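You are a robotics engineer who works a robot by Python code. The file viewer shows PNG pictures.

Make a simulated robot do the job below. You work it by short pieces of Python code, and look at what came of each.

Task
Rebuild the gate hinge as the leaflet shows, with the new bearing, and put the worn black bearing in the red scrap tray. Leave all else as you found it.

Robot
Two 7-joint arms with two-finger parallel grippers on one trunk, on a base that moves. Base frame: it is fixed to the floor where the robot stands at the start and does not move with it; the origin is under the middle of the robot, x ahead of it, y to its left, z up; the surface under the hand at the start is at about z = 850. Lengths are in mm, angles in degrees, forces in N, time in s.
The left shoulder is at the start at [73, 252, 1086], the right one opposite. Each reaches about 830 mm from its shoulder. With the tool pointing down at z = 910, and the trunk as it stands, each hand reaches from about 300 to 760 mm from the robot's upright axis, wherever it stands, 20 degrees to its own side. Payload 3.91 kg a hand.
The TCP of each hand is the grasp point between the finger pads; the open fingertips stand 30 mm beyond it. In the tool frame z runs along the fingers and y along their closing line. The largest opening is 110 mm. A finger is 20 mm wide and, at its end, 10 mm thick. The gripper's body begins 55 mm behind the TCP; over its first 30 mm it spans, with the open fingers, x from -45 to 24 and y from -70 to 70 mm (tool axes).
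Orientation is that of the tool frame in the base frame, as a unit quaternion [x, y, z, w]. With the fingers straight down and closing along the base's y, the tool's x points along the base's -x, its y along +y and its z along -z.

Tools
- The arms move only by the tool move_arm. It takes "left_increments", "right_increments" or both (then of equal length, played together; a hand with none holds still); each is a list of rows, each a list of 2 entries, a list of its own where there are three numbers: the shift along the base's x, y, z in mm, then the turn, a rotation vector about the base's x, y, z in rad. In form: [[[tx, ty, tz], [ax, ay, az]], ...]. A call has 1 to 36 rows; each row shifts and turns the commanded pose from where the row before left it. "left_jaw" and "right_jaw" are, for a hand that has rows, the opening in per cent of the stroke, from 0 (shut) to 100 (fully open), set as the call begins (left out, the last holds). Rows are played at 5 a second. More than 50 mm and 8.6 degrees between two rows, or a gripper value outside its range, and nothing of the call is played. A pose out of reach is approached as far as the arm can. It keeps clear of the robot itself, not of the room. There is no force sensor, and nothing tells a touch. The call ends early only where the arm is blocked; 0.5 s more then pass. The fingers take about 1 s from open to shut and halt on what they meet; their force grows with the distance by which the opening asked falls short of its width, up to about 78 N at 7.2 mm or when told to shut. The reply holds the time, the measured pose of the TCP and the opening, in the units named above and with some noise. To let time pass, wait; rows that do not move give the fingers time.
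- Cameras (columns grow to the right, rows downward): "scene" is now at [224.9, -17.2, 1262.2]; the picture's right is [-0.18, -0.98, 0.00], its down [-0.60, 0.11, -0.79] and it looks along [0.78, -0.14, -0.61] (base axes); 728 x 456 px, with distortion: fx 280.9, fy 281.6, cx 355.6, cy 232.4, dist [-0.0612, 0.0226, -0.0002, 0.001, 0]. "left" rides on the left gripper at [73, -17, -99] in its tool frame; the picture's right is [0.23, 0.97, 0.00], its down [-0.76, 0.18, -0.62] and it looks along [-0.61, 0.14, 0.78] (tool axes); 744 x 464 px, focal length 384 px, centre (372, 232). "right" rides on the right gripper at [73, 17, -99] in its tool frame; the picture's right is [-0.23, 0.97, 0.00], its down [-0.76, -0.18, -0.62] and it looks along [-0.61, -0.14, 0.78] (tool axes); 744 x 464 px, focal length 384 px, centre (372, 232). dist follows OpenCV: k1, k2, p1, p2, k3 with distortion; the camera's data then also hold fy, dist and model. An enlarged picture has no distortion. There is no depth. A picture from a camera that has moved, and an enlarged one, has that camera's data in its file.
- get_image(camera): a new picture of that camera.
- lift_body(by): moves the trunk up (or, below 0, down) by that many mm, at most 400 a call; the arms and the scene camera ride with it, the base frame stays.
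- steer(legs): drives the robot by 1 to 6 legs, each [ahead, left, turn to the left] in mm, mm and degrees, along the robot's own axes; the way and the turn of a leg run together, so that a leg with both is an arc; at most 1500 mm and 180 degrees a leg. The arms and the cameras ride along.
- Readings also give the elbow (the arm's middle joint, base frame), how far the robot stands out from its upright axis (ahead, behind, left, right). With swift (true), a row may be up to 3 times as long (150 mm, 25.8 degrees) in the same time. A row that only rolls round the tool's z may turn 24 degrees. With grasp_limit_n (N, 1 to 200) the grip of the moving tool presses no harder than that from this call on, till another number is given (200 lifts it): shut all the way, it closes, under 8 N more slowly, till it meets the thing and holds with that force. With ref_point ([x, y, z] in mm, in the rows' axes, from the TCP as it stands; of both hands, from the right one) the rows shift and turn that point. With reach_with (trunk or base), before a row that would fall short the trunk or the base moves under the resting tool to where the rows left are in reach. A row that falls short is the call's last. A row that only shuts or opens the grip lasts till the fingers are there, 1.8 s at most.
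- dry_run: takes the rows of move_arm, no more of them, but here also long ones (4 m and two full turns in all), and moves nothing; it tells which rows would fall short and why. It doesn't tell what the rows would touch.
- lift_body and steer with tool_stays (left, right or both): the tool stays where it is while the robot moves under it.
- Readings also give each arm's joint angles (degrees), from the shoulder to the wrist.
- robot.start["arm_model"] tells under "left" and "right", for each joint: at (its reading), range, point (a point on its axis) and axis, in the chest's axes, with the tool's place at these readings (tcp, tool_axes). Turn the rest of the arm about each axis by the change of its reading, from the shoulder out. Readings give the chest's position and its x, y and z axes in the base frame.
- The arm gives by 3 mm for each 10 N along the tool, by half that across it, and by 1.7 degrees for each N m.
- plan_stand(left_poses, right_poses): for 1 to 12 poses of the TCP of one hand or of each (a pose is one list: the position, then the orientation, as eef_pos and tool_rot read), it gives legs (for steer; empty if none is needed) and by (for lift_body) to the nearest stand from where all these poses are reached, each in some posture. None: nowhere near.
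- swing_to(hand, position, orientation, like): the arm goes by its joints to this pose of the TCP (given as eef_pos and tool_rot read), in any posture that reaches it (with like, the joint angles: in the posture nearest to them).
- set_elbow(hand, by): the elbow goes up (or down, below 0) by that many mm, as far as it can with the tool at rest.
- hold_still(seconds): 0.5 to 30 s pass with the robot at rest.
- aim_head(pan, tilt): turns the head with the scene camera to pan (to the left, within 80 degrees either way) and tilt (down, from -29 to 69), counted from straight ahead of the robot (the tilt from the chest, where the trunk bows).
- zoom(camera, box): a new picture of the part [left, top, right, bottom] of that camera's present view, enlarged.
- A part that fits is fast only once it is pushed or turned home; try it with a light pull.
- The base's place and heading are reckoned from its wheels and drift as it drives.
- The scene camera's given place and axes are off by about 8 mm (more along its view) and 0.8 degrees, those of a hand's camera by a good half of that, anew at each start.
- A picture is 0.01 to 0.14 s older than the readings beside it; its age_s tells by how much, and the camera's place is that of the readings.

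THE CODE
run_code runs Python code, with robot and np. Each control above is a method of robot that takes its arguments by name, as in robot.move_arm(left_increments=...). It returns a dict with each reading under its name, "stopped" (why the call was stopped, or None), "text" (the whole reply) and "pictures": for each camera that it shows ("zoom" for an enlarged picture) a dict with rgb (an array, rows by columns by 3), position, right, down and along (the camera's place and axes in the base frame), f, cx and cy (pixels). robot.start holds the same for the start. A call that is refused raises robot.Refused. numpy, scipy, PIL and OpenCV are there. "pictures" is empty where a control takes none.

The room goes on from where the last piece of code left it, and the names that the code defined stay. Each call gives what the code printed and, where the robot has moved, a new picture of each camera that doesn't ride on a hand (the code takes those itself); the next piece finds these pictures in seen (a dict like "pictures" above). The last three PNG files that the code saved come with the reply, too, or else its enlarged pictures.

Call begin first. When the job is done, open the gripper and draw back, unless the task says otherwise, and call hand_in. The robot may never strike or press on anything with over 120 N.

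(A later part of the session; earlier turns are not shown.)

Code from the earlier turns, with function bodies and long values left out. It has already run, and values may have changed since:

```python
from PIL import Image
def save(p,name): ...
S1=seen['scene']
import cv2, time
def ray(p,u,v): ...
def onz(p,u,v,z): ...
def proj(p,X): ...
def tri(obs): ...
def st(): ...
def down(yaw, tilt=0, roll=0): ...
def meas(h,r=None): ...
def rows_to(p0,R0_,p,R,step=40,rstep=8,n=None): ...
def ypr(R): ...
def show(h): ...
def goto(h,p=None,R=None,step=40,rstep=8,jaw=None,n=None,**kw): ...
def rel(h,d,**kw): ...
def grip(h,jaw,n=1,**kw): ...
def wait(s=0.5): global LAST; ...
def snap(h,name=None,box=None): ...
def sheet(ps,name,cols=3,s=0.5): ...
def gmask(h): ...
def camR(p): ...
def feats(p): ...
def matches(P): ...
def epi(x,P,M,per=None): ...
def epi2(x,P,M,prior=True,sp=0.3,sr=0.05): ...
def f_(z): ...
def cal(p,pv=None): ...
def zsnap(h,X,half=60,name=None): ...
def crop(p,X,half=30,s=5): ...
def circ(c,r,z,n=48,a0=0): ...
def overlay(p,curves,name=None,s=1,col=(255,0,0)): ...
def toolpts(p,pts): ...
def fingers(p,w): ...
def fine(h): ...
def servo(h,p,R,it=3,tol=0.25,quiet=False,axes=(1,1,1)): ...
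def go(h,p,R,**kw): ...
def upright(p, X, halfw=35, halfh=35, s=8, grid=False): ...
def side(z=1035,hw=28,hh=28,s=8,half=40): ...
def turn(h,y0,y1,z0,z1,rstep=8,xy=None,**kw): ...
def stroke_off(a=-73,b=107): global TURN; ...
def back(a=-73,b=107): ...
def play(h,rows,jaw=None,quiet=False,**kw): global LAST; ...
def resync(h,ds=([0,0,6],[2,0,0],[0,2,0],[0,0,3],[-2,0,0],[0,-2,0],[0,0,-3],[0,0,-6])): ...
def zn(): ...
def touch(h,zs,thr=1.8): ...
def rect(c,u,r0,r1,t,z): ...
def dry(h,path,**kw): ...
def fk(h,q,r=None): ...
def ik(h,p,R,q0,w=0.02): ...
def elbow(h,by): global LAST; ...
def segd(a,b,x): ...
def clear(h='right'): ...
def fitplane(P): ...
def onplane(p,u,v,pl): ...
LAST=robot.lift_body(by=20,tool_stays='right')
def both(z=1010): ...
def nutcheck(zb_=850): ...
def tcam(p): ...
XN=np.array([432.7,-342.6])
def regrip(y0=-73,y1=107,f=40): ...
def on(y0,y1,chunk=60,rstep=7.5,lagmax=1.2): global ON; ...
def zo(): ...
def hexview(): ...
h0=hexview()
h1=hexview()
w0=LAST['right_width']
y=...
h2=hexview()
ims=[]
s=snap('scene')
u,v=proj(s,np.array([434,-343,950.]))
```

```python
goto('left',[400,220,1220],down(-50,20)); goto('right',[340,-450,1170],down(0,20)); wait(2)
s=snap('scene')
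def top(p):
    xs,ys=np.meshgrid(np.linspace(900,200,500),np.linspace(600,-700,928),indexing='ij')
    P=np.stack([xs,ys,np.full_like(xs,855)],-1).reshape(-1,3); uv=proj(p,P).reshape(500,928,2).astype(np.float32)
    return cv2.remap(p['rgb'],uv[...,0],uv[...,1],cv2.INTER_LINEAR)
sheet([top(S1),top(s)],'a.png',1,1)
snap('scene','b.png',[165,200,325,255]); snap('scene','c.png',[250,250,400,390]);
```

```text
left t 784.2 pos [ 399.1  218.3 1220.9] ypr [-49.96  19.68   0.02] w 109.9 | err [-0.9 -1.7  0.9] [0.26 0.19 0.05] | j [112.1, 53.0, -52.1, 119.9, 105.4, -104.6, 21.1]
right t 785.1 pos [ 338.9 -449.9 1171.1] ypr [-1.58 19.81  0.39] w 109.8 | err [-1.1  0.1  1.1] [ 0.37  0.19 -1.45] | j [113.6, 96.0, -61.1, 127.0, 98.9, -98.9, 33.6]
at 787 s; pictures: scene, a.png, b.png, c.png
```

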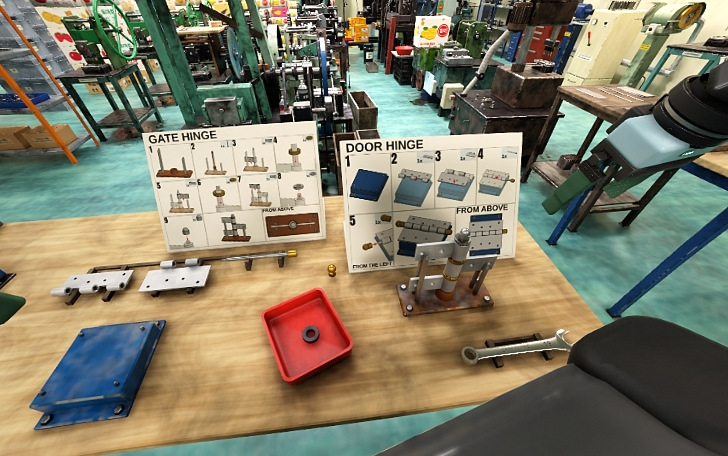

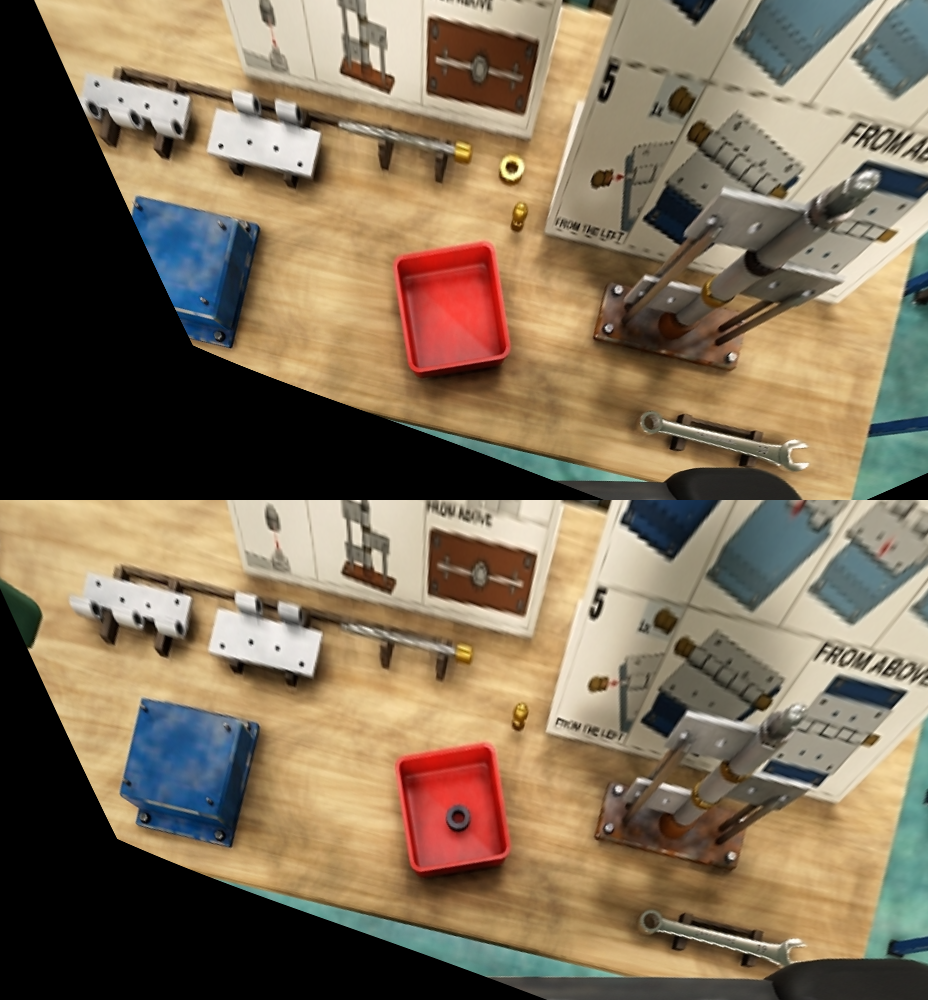

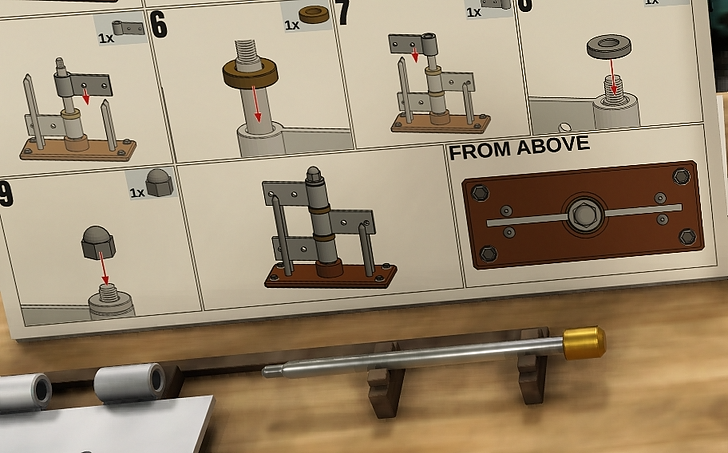

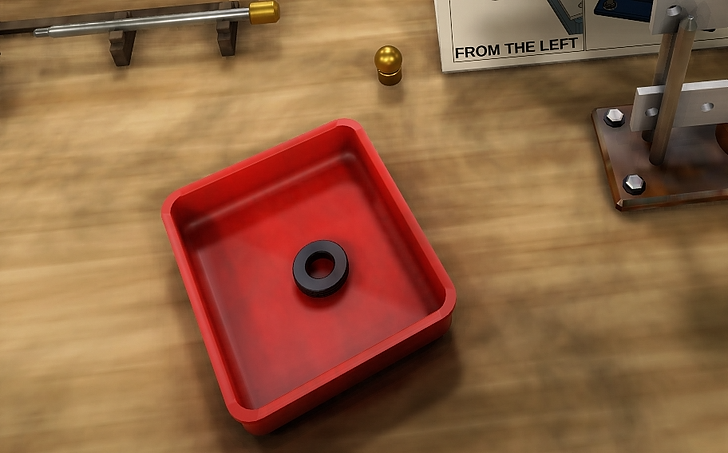

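Request:
hand_in()

```text
Handed in.
```

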